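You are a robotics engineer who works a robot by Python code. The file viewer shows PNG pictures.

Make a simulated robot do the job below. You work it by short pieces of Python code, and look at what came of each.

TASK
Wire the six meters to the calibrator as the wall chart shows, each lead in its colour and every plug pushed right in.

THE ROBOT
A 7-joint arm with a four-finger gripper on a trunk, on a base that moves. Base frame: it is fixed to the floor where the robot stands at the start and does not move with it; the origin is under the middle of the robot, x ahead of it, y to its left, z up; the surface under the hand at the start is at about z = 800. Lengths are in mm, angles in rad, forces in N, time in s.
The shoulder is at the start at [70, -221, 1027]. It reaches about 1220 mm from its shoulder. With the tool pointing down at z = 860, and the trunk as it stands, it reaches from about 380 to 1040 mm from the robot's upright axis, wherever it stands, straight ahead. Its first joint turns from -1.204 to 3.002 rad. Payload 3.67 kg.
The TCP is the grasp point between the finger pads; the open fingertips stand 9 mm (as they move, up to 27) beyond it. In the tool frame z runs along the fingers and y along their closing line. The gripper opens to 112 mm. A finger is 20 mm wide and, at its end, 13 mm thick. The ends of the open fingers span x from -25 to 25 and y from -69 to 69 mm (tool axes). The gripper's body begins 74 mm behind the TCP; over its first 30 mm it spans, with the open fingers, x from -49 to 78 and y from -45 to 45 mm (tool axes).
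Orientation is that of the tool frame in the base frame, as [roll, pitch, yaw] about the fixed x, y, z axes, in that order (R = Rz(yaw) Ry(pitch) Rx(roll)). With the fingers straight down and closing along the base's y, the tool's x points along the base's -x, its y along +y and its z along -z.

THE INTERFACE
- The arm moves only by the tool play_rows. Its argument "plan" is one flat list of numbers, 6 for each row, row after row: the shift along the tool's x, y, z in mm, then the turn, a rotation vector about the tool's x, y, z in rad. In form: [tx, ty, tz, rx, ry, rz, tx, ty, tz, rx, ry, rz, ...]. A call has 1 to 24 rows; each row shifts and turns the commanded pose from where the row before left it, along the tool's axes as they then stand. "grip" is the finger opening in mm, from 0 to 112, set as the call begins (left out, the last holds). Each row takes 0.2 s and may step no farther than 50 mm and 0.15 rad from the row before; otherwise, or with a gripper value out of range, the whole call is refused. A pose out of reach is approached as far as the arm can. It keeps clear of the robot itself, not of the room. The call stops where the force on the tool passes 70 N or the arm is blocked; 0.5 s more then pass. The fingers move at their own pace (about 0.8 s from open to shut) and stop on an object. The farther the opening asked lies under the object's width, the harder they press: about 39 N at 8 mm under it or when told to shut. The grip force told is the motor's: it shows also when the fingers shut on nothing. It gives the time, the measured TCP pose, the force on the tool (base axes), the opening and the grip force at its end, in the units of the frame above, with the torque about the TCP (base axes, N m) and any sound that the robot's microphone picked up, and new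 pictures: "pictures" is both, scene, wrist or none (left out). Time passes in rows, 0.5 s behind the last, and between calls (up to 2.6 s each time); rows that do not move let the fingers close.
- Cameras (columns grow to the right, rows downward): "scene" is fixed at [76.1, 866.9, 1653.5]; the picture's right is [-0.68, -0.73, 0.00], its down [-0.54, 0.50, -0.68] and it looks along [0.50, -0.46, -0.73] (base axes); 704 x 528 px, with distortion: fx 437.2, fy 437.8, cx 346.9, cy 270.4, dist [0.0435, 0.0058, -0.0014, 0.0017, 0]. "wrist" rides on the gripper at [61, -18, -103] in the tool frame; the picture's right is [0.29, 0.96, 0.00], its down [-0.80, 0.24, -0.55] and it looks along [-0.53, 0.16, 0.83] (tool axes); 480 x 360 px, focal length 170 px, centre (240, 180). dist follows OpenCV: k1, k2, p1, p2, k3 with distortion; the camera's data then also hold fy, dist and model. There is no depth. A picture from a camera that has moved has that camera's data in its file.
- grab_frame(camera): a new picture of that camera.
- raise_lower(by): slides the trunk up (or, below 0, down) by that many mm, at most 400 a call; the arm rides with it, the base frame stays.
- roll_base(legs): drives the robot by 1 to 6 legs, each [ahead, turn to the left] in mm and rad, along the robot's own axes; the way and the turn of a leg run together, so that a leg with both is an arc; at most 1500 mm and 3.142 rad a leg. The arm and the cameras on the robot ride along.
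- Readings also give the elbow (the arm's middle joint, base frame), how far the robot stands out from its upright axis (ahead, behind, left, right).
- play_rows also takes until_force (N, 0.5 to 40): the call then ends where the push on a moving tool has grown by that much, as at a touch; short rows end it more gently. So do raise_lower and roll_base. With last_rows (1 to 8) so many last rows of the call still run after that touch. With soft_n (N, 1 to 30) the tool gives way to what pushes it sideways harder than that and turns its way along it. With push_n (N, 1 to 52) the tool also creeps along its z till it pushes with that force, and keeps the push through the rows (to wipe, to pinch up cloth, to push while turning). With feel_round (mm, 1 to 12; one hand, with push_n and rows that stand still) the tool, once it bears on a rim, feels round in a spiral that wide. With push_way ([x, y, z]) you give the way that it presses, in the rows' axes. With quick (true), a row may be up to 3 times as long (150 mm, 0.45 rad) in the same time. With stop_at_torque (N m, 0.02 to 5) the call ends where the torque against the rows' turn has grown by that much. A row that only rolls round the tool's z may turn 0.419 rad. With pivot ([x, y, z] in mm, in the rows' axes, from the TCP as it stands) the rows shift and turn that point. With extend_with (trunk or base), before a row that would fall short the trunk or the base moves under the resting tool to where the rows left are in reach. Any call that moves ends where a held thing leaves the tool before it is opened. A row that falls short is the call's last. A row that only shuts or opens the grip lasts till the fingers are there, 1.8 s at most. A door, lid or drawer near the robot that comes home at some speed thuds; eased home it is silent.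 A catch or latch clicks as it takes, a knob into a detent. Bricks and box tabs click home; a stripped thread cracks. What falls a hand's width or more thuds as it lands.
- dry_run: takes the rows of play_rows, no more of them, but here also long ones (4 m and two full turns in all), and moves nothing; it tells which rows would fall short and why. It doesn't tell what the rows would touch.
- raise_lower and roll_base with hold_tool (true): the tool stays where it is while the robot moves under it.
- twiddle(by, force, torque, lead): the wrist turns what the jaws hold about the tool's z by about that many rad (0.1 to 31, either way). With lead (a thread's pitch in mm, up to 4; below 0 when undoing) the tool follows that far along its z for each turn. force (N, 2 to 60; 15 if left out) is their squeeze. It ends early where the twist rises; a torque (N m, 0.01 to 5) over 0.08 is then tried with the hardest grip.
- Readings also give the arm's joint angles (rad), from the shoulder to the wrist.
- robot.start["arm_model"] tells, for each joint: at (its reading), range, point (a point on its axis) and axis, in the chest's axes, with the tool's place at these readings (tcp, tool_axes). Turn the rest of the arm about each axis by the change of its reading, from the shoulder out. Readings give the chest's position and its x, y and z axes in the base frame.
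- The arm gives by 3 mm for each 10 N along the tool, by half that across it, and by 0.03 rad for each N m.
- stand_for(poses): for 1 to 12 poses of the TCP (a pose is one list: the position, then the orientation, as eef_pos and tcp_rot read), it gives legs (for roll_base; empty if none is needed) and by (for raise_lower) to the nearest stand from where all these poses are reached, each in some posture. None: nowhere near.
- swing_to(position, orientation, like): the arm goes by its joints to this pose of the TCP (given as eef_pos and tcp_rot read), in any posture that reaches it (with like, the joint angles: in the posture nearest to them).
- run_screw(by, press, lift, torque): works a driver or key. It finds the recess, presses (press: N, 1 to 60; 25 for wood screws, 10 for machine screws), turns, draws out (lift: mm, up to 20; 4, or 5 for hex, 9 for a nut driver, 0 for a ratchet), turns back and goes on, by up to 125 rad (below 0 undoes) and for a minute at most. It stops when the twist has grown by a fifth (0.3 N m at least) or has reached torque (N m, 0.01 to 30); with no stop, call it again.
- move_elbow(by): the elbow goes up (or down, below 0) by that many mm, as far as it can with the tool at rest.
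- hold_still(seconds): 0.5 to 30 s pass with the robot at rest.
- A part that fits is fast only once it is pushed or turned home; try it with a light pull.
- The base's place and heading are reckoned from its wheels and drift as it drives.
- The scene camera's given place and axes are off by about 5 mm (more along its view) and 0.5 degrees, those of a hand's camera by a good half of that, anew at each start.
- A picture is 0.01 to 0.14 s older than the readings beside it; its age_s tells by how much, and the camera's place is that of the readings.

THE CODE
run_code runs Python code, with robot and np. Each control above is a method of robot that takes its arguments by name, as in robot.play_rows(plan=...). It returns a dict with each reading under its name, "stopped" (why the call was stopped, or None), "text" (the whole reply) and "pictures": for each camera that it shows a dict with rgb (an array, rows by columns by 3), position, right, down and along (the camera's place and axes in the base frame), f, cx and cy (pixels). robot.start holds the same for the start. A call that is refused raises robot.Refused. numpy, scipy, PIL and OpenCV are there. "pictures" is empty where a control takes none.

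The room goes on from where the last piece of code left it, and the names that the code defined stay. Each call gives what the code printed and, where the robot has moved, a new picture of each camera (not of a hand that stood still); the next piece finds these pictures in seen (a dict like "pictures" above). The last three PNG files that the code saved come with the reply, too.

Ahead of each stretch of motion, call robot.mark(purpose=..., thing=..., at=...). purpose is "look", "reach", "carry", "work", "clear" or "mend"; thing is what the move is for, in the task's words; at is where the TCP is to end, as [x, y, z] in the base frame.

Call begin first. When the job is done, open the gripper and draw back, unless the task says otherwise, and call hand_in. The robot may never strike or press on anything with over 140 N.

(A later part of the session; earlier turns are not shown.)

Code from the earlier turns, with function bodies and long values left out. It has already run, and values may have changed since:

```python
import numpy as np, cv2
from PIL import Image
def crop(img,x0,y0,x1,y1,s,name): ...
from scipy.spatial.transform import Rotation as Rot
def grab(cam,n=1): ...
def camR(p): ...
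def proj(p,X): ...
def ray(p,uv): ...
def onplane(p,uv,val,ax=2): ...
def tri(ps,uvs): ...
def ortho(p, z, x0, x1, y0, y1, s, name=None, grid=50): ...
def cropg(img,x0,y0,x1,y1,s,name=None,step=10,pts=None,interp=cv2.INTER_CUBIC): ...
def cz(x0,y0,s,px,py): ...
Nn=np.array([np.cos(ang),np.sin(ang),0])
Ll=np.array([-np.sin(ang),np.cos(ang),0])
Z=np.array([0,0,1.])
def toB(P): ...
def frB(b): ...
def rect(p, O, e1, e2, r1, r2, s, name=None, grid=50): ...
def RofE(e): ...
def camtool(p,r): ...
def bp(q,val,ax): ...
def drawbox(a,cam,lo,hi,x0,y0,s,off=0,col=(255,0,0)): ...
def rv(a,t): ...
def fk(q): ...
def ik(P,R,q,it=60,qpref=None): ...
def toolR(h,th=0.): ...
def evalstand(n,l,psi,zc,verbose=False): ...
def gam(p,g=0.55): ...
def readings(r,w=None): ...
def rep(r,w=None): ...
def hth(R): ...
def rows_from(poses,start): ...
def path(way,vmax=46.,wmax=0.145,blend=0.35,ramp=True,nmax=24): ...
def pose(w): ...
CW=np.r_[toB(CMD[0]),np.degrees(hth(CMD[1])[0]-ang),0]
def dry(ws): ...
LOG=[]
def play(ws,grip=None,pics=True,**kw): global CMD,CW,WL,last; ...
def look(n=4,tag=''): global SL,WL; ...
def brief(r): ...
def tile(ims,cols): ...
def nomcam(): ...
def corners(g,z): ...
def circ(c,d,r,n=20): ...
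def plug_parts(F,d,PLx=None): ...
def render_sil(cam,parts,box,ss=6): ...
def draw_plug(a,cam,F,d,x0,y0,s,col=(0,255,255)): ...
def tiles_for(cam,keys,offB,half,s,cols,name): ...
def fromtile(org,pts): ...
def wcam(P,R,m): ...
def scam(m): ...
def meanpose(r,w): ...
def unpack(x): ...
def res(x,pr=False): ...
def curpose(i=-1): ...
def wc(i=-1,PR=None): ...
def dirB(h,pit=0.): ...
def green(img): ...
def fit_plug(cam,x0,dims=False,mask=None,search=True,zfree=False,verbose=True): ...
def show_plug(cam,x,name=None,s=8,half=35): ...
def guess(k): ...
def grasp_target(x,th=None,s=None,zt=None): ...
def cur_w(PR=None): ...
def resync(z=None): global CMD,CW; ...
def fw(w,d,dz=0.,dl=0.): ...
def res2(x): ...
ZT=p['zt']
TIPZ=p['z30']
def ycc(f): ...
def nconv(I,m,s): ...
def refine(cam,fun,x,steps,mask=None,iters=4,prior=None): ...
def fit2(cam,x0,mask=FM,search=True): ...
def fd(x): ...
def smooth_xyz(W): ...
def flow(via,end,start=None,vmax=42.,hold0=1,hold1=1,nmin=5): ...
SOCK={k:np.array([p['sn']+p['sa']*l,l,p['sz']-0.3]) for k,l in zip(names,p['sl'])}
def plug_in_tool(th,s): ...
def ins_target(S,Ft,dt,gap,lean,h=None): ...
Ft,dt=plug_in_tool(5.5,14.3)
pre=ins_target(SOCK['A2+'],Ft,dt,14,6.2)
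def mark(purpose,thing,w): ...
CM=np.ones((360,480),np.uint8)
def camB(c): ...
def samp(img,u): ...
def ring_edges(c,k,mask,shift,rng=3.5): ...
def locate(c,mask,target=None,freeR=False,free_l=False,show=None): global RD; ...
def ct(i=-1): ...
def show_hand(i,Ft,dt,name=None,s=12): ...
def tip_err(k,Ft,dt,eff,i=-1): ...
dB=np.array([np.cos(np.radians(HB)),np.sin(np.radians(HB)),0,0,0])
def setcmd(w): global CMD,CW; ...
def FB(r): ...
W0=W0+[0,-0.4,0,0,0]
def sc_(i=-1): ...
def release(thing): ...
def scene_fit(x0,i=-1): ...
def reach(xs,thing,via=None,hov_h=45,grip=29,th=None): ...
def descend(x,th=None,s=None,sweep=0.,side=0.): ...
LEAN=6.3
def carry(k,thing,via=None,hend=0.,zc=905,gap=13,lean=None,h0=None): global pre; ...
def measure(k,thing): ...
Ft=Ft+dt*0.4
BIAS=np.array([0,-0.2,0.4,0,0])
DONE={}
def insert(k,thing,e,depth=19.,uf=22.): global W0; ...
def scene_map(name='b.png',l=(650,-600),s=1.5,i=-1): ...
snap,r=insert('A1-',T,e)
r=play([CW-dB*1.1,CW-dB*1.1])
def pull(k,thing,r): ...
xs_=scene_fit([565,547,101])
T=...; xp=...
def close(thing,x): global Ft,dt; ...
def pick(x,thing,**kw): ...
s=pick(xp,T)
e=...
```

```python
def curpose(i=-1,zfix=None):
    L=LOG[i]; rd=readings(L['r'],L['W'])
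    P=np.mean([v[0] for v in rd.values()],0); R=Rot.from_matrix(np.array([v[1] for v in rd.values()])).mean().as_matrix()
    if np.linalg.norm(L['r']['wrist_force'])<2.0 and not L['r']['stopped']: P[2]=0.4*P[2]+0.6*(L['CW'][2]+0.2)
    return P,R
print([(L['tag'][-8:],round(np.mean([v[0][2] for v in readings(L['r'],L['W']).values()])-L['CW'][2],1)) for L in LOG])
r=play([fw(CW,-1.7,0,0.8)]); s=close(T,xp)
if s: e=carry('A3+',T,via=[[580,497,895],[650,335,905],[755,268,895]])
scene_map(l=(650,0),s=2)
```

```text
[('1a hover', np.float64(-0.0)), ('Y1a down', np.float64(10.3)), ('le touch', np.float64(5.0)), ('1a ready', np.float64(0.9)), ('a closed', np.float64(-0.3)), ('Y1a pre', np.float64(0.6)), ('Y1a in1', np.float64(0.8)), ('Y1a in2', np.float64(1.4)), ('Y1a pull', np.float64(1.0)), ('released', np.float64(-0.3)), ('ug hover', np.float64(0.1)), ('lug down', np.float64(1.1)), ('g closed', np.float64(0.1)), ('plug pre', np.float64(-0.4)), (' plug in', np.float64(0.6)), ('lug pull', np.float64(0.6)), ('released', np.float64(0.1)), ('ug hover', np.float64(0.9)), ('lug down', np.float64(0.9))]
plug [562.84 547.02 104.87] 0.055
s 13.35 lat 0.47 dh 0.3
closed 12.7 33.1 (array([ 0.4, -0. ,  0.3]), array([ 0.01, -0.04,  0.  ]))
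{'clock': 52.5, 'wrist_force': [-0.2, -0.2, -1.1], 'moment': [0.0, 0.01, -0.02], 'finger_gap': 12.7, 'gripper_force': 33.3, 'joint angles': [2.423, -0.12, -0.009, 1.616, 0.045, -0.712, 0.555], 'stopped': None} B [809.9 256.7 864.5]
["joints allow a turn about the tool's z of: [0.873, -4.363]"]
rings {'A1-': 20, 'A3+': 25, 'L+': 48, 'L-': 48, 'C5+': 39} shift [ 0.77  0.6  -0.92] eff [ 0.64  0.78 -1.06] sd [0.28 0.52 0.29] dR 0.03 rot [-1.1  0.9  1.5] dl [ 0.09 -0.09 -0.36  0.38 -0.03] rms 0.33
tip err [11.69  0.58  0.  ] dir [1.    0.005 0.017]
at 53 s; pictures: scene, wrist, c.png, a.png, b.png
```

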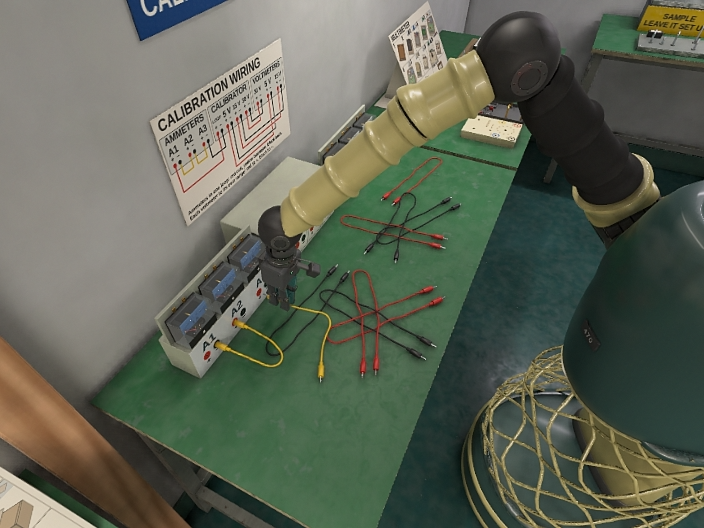

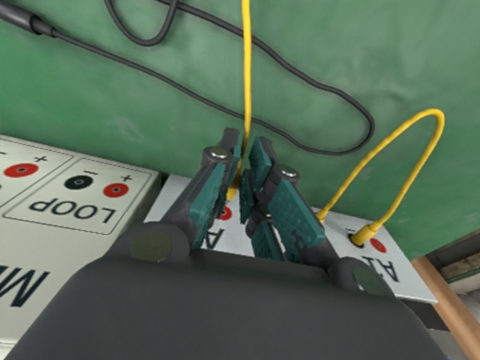

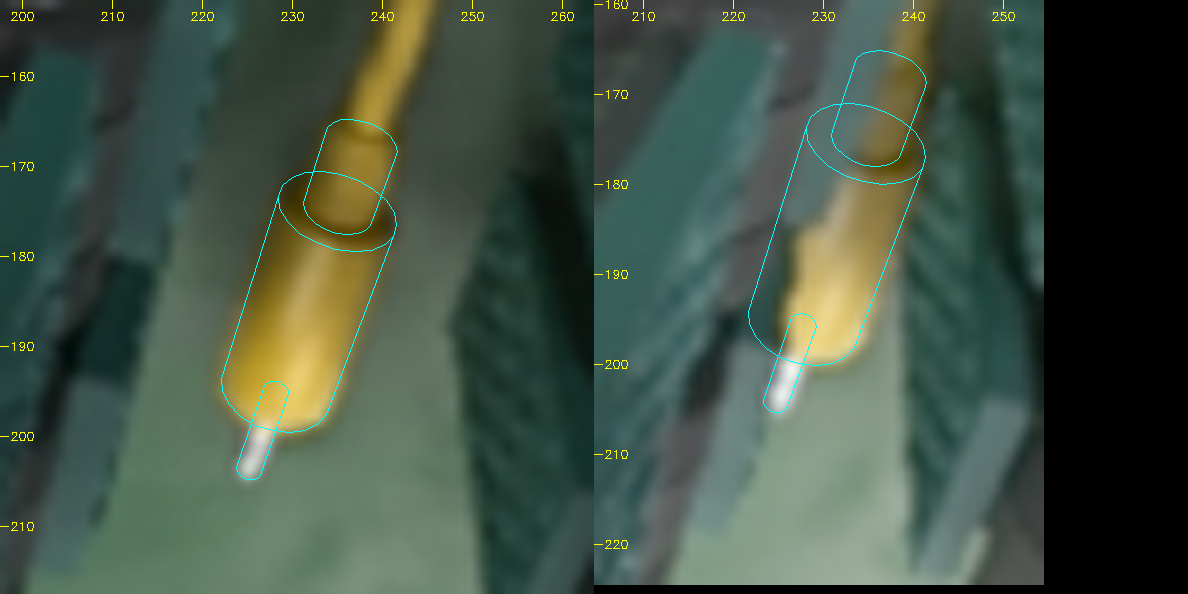

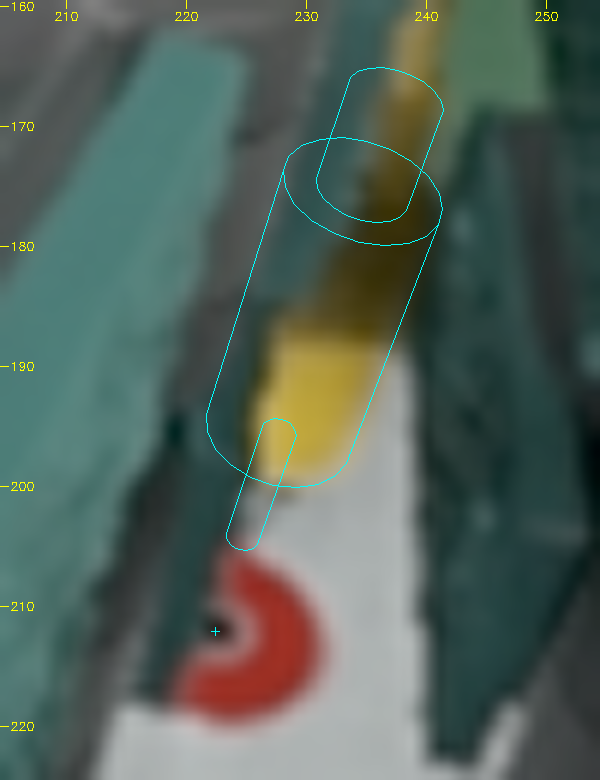

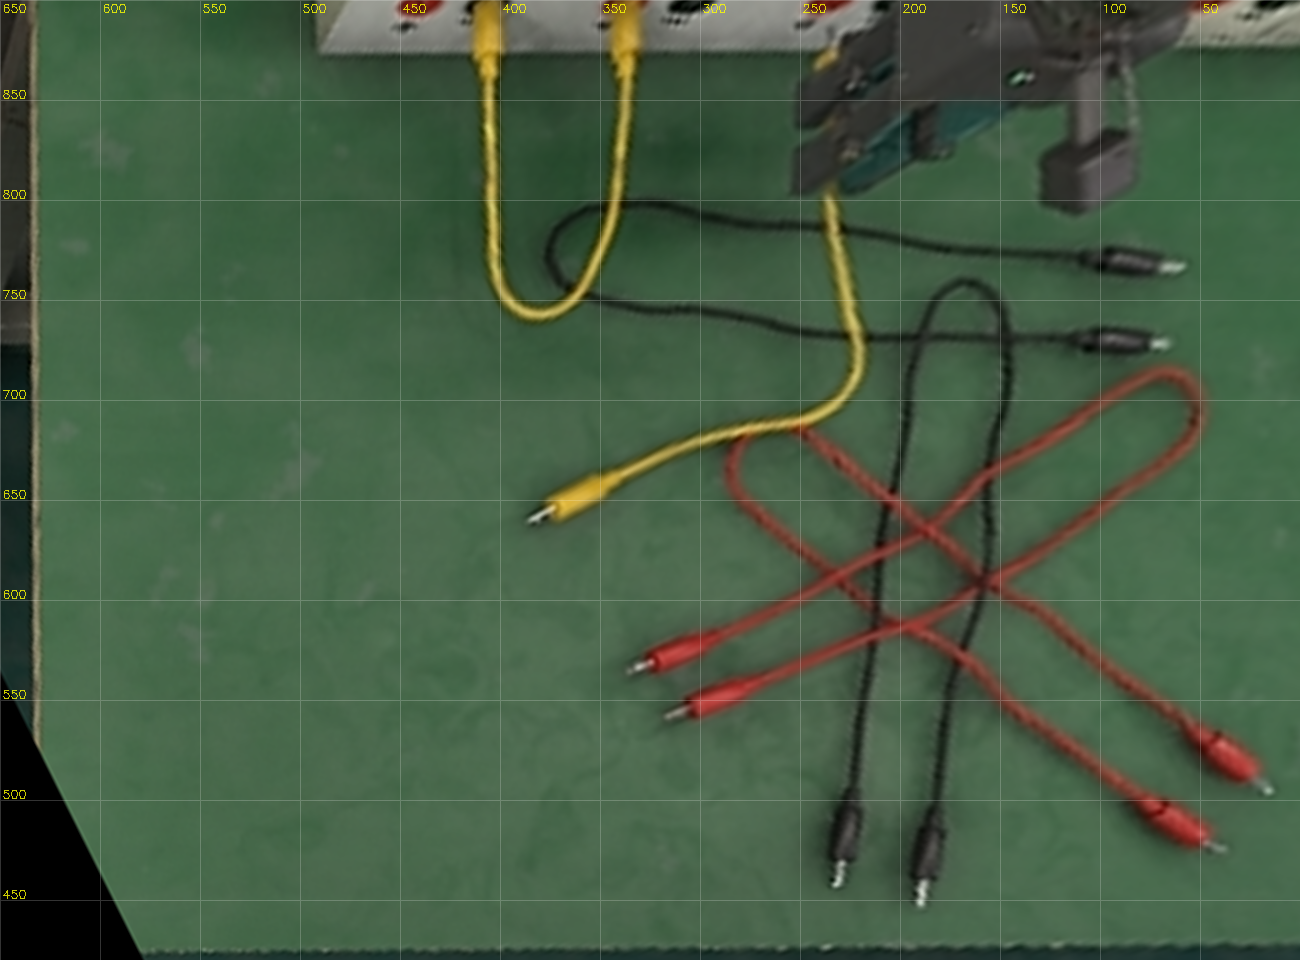

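```python
snap,r=insert('A3+',T,e)
if snap: r,es=pull('A3+',T,r)
scene_map(l=(650,0),s=2)
```

```text
push (array([-18.1,  -0.4,   2.1]), array([-0.04,  0.31, -0.02])) heard ['heard: snap']
depth [16.1  0.   1.9 -0.2 -0.6]
pull (array([-0. ,  2.8, -0.4]), array([0.02, 0.07, 0.09])) []
rings {'A1-': 30, 'L+': 48, 'L-': 48, 'C5+': 24} shift [ 0.41 -0.08 -0.38] eff [ 0.34 -0.22 -0.48] sd [0.25 0.54 0.25] dR 0.05 rot [-0.2  0.8 -1. ] dl [ 0.03 -0.34  0.35 -0.03] rms 0.35
seated [-13.96  -0.19  -0.72]
at 55 s; pictures: scene, wrist, c.png, b.png
```

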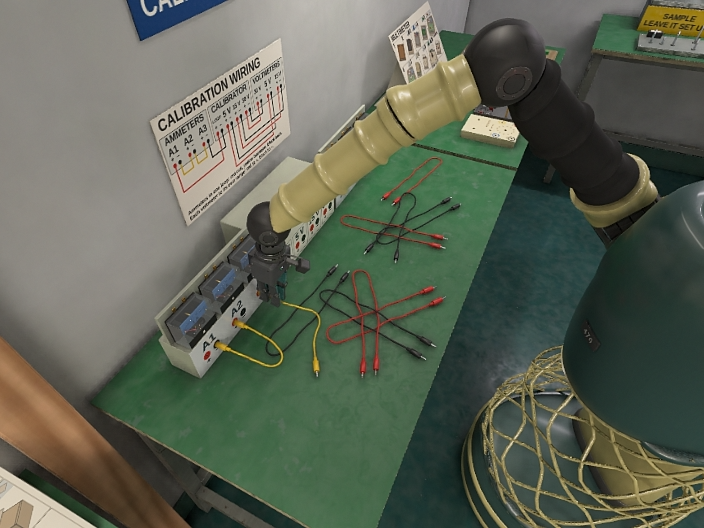

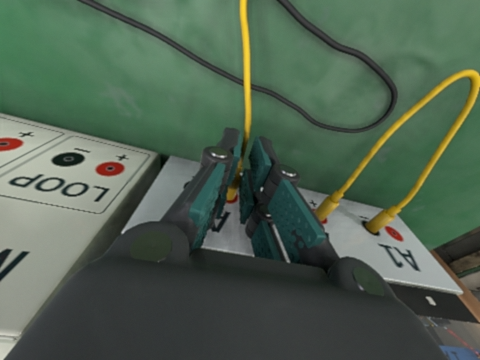

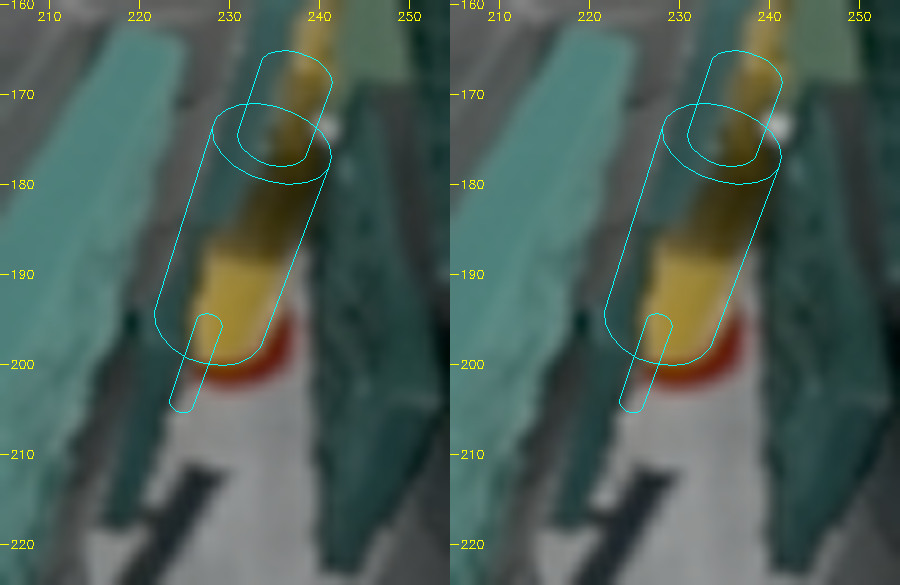

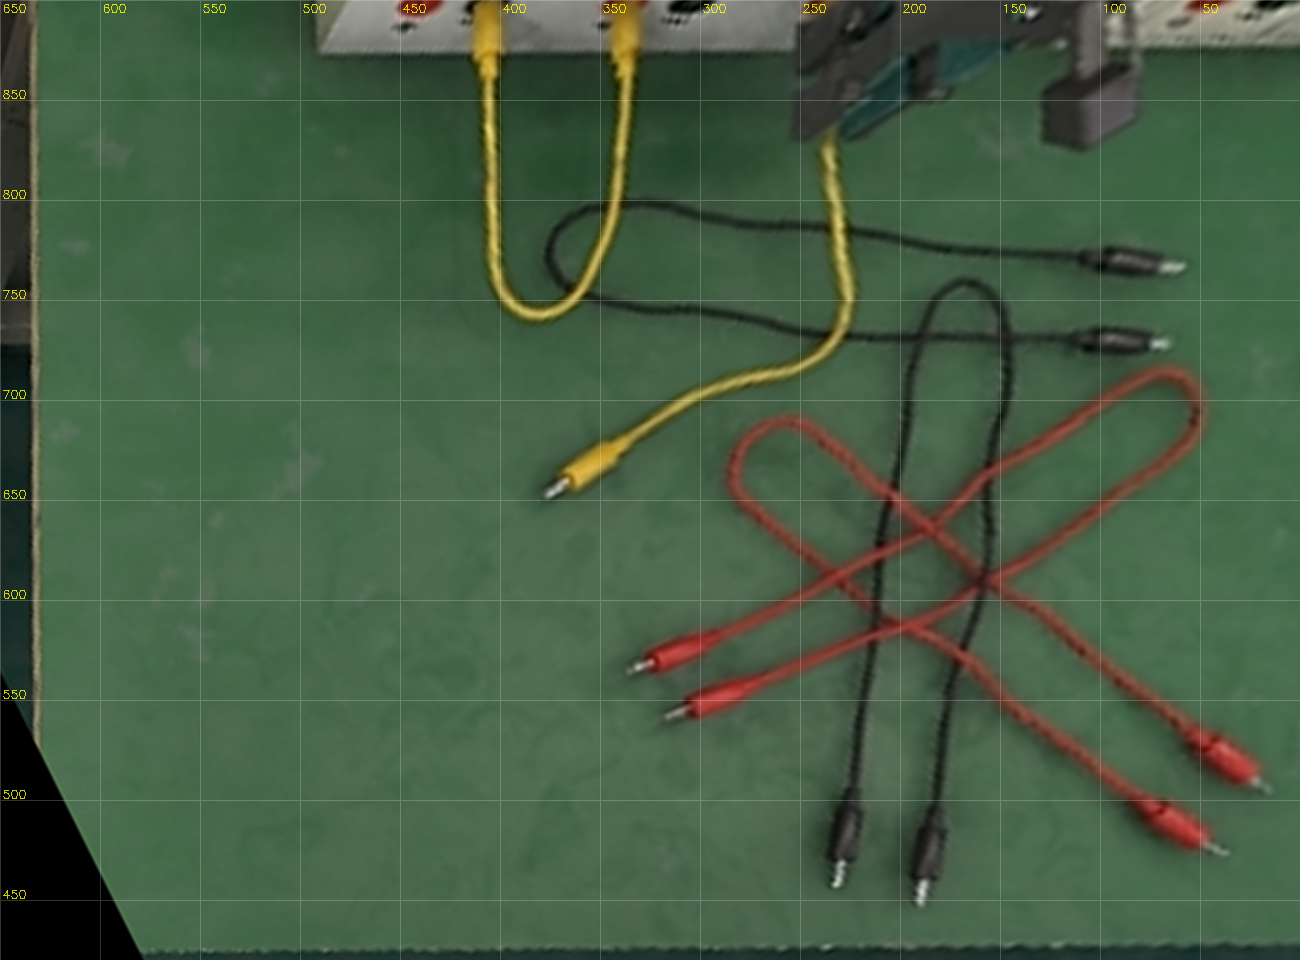

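```python
def more_pull(r):
    f=FB(r)[0][0]
    if f<1.8:
        d=min(1.3,(4-f)/4.); r=play([CW-dB*d,CW-dB*d]); f=FB(r)[0][0]; print('pull more',FB(r))
    return f
f=more_pull(r)
xs_=scene_fit([660,367,125])
if f>1.5:
    release(T); look(3,'released'); cropg(gam(WL,.7),120,90,420,260,4,'b.png')
    T="second yellow lead, second plug"; xp=reach(xs_,T)
```

```text
pull more (array([ 4.8,  0.5, -0.5]), array([ 0.03, -0.11,  0.08]))
plug [658.84 367.68 124.52] 0.108
{'clock': 61.7, 'wrist_force': [0.1, 0.1, 0.5], 'moment': [-0.02, -0.02, 0.01], 'finger_gap': 29.5, 'gripper_force': 0.0, 'joint angles': [2.361, 0.229, 0.55, 1.714, -0.59, -0.862, -0.977], 'stopped': None} B [682.7 333.2 876.2]
["joints allow a turn about the tool's z of: [2.618, -2.269]"]
plug [658.95 368.   124.39] 0.053
corr [ -0.5   0.6 -46.1  -0.2   0.1]
at 62 s; pictures: scene, wrist, b.png, a.png
```

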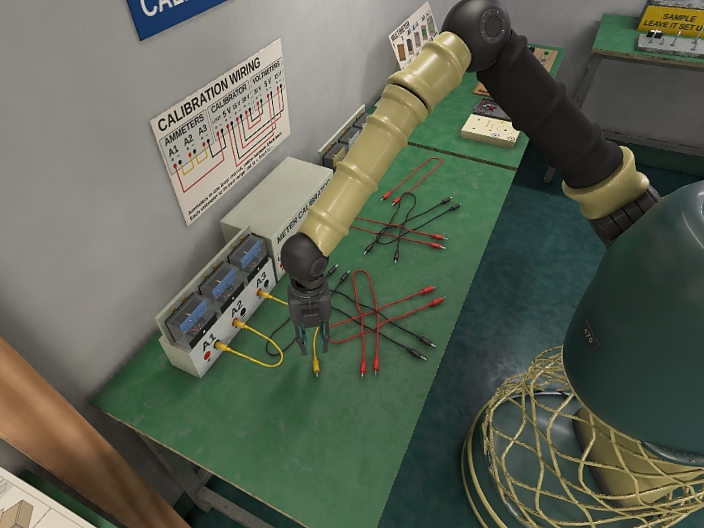

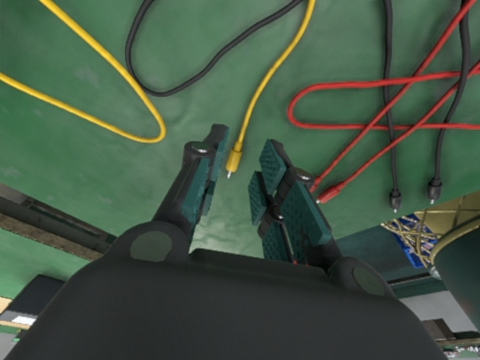

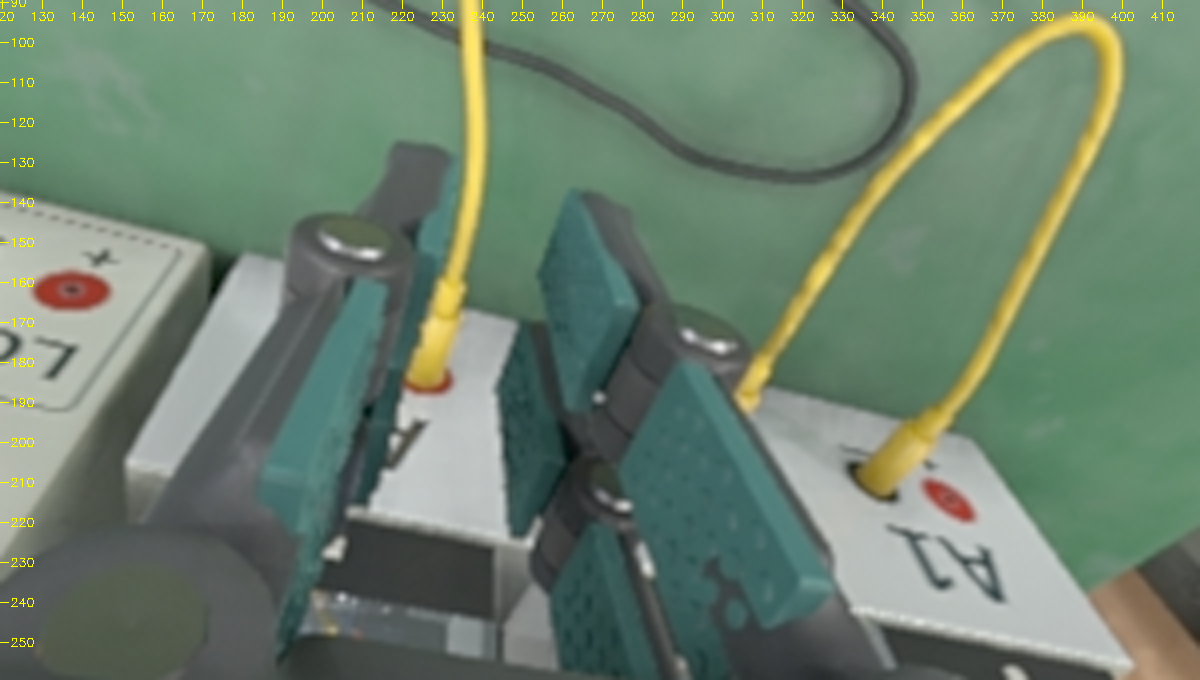

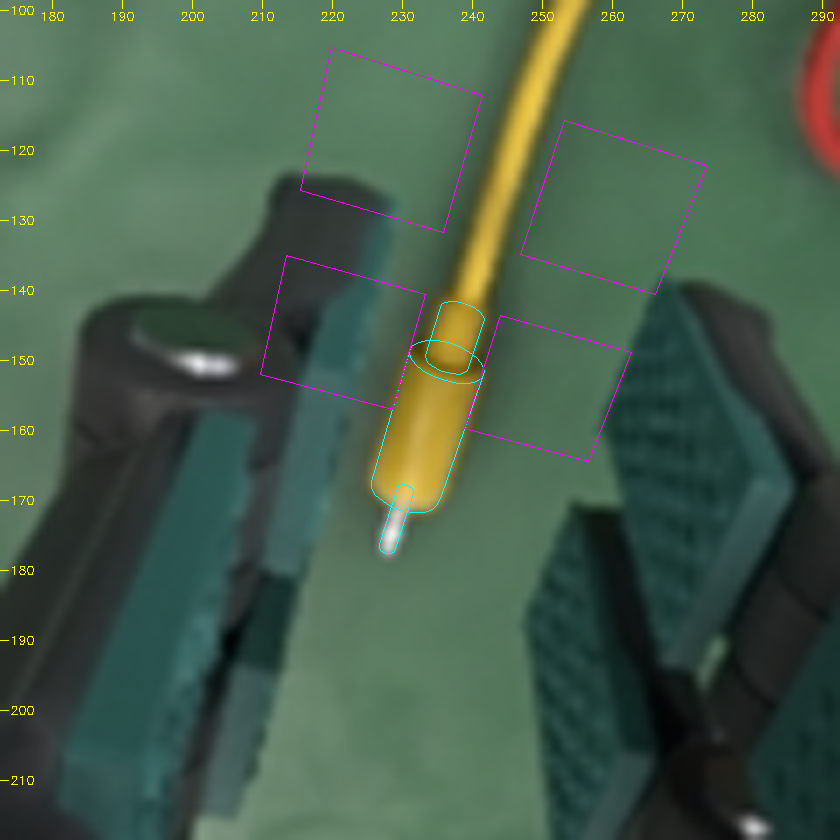

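```python
SS=14.7
def carry(k,thing,via=None,hend=0.,zc=900,gap=13,lean=None,mid=(),vmax=42.,hold0=1):
    global pre
    pre=ins_target(SOCK[k],Ft,dt,gap,LEAN if lean is None else lean); pre[3]+=hend; a=CW.copy(); pre[:3]+=[-0.8,0,0.6]
    if via is None:
        nx=np.array(mid[0]) if len(mid) else pre[:3]; v=nx-a[:3]; u=v[:2]/np.linalg.norm(v[:2])
        pv=np.array(mid[-1]) if len(mid) else a[:3]
        via=[[a[0]+u[0]*8,a[1]+u[1]*8,zc]]+list(mid)+[[pre[0]-25,pre[1]+np.clip((pv[1]-pre[1])*0.04,-6,6),max(zc,905)]]
    ws=flow(via,pre,hold1=3,hold0=hold0,vmax=vmax); t=dry(ws) if len(ws)<=24 else dry(ws[1::2] if len(ws)%2==0 else ws[::2])
    if 'every row is in reach' not in t: print(t); return None
    mark("carry",thing+" to "+k,pre); r=play(ws); brief(r); return measure(k,thing)
s=pick(xp,T)
if s: e=carry('A2-',T,zc=895)
scene_map(l=(650,0),s=2)
```

```text
down F (array([ 0.5, -0.4,  0.1]), array([ 0.01, -0.  , -0.01])) z 829.3 cmd [682.2 333.5 828.8 124.3   5.5]
odd touch
at 63 s; pictures: scene, wrist, b.png
```

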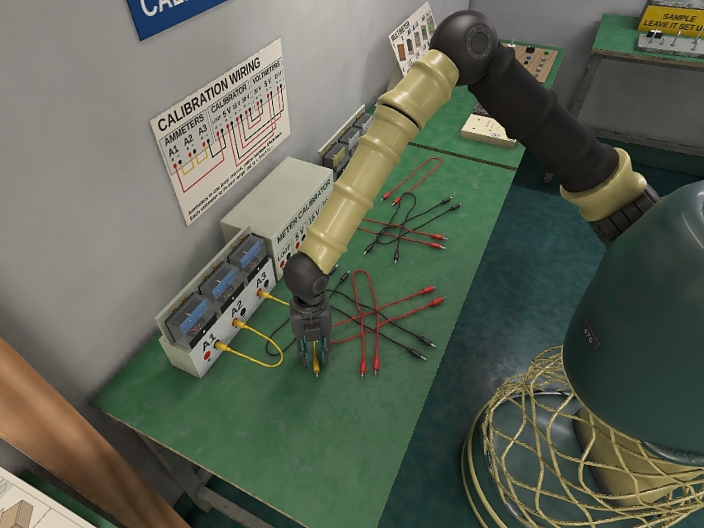

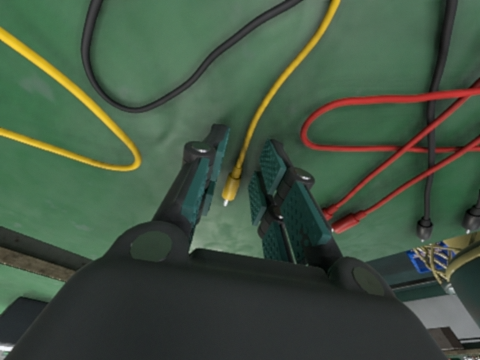

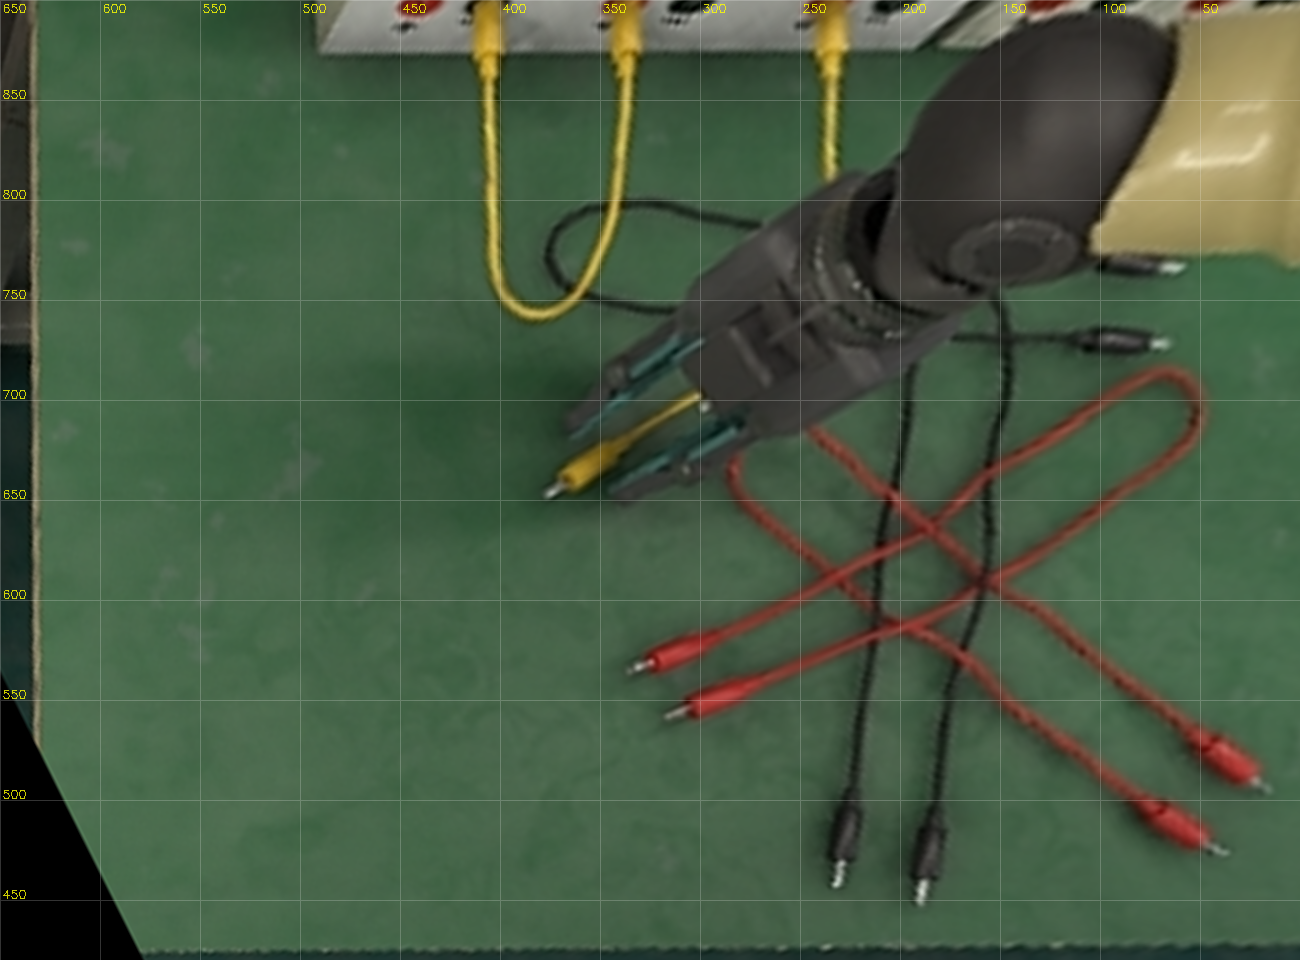

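```python
ZB=0.9
def curpose(i=-1,zfix=None):
    L=LOG[i]; rd=readings(L['r'],L['W'])
    P=np.mean([v[0] for v in rd.values()],0); R=Rot.from_matrix(np.array([v[1] for v in rd.values()])).mean().as_matrix()
    if np.linalg.norm(L['r']['wrist_force'])<2.0 and not L['r']['stopped']: P[2]=0.5*P[2]+0.5*(L['CW'][2]+ZB)
    return P,R
def zhist(n=10): print([(L['tag'][-6:],round(float(np.mean([v[0][2] for v in readings(L['r'],L['W']).values()])-L['CW'][2]),1)) for L in LOG[-n:]])
zhist()
ZOFF=-1.1
r=play([fw(CW,0,-1.1)]); print(FB(r)); s=close(T,xp)
if s: e=carry('A2-',T,zc=895)
scene_map(l=(650,0),s=2)
```

```text
[(' hover', 0.9), ('g down', 0.9), ('g down', 2.1), ('closed', 1.9), ('ug pre', 2.0), ('lug in', 1.9), ('g pull', 0.8), ('leased', 2.2), (' hover', 2.5), ('odd', 0.6)]
(array([-1.2,  0.2,  3. ]), array([-0.1 , -0.08, -0.01]))
plug [658.25 368.18 124.77] 0.059
s 14.35 lat 0.32 dh 0.3
closed 12.3 35.7 (array([-0.3, -0.1,  1. ]), array([-0.  , -0.01,  0.02]))
{'clock': 69.1, 'wrist_force': [0.4, 0.0, 0.2], 'moment': [0.02, 0.0, -0.03], 'finger_gap': 12.3, 'gripper_force': 35.8, 'joint angles': [2.374, -0.19, 0.01, 1.504, 0.089, -0.775, 0.593], 'stopped': None} B [805.6 323.5 863.4]
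["joints allow a turn about the tool's z of: [0.524, -4.363]"]
rings {'A1+': 13, 'A2-': 25, 'A3+': 25, 'A3-': 48, 'L+': 48, 'L-': 15} shift [ 0.85 -0.47 -1.34] eff [ 0.71 -0.61 -1.52] sd [0.33 0.46 0.35] dR 0.04 rot [-0.5  1.1  0.5] dl [ 0.04  0.15 -0.33  0.13 -0.59  0.29] rms 0.44
tip err [13.71  0.92  0.2 ] dir [1.    0.008 0.014]
at 69 s; pictures: scene, wrist, c.png, a.png, b.png
```

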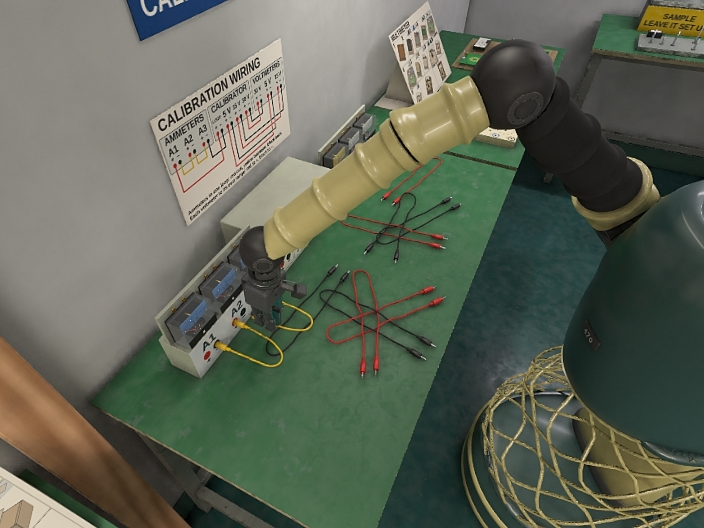

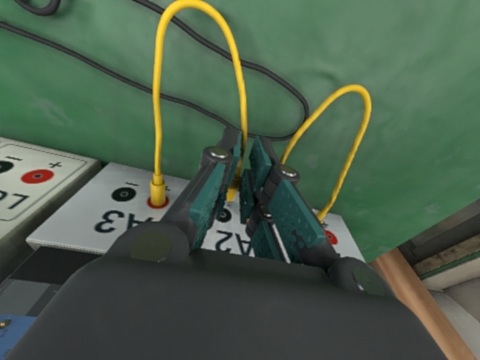

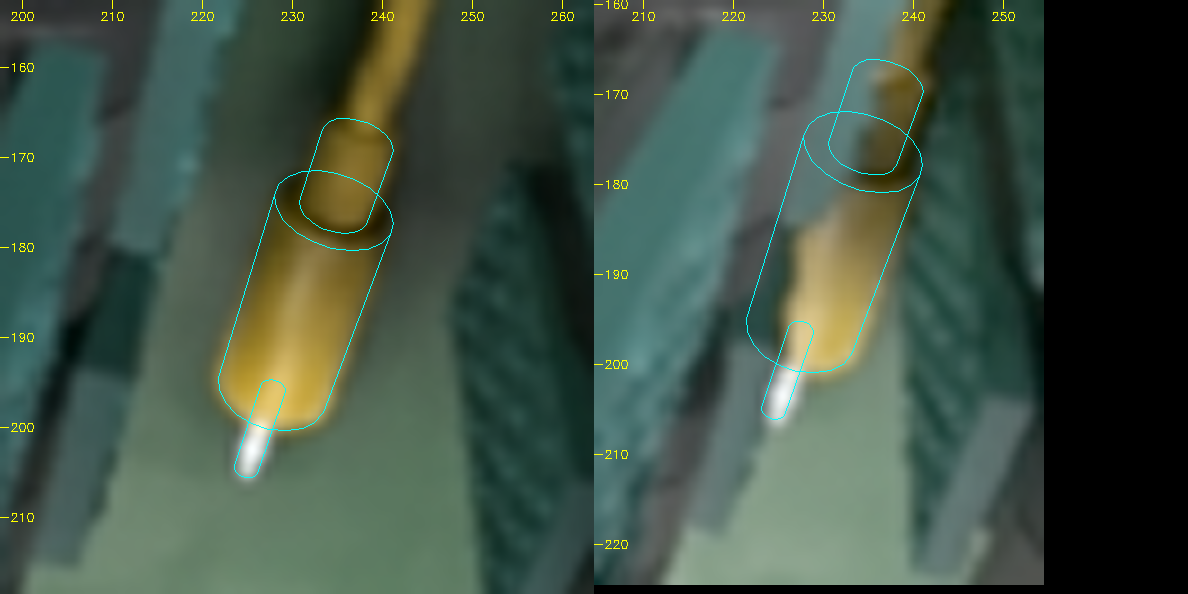

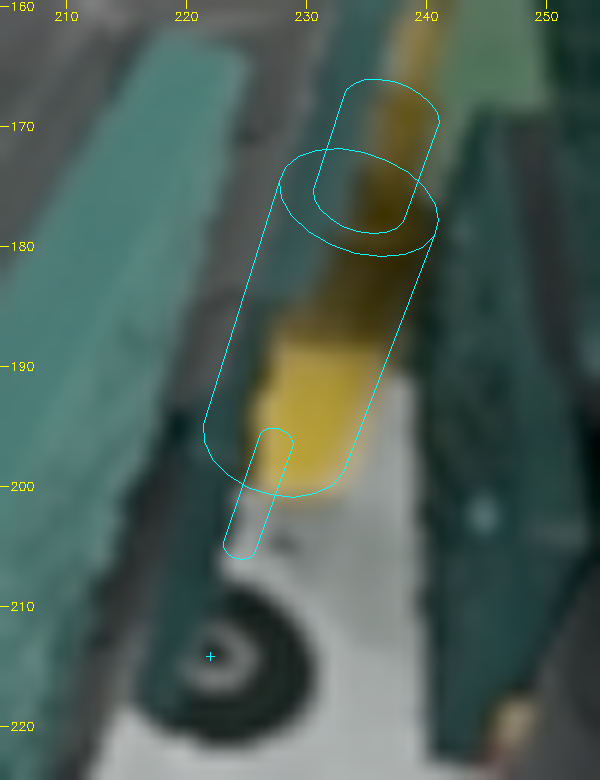

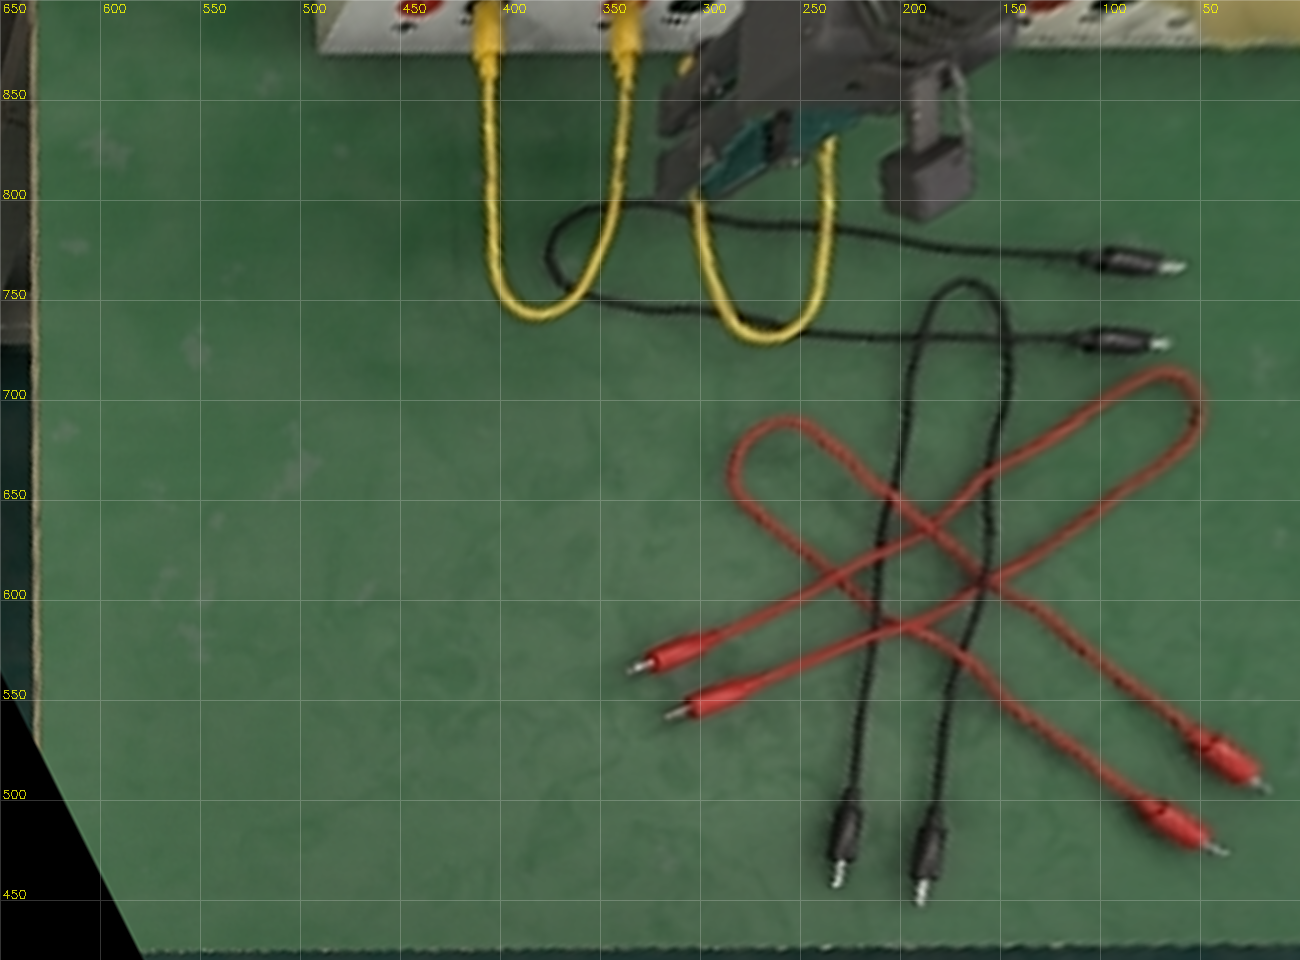

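```python
def upd_zb(g=0.35):
    global ZB,ZOFF
    L=LOG[-1]
    if np.linalg.norm(L['r']['wrist_force'])<2.0 and not L['r']['stopped']:
        ZB+=g*(float(np.mean([v[0][2] for v in readings(L['r'],L['W']).values()])-L['CW'][2])-ZB)
    ZOFF=-ZB-0.25
_look=look
def look(n=4,tag=''):
    i=_look(n,tag); upd_zb(); return i
ZB=1.2; upd_zb()
def seat(k,thing,e):
    snap,r=insert(k,thing,e)
    if not snap: print('NO SNAP'); show_hand(-1,Ft,dt,'c.png'); return False
    r,es=pull(k,thing,r); f=more_pull(r)
    return f>1.2 and es[0]<-13
ok=seat('A2-',T,e); print(ok)
if ok:
    release(T); look(4,'released'); cropg(gam(WL,.7),60,0,420,260,4,'a.png')
scene_map(l=(650,0),s=2); print(ZB)
```

```text
push (array([-18.2,  -2. ,   0.5]), array([-0.05,  0.39, -0.13])) heard ['heard: snap']
depth [14.1  0.   0.1 -0.1 -1. ]
pull (array([1.5, 0.7, 0.1]), array([0.01, 0.02, 0.  ])) []
rings {'A1+': 48, 'A3+': 32, 'A3-': 48, 'L+': 36} shift [ 1.28 -0.26 -1.28] eff [ 1.16 -0.18 -1.39] sd [0.29 0.45 0.29] dR 0.0 rot [ 0.8  1.1 -0.1] dl [ 0.05 -0.15  0.31 -0.13] rms 0.45
seated [-14.11  -0.35   0.44]
pull more (array([ 3.9, -0.3, -0.8]), array([-0.04,  0.01, -0.05]))
True
0.3973491277956263
at 74 s; pictures: scene, wrist, c.png, a.png, b.png
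```

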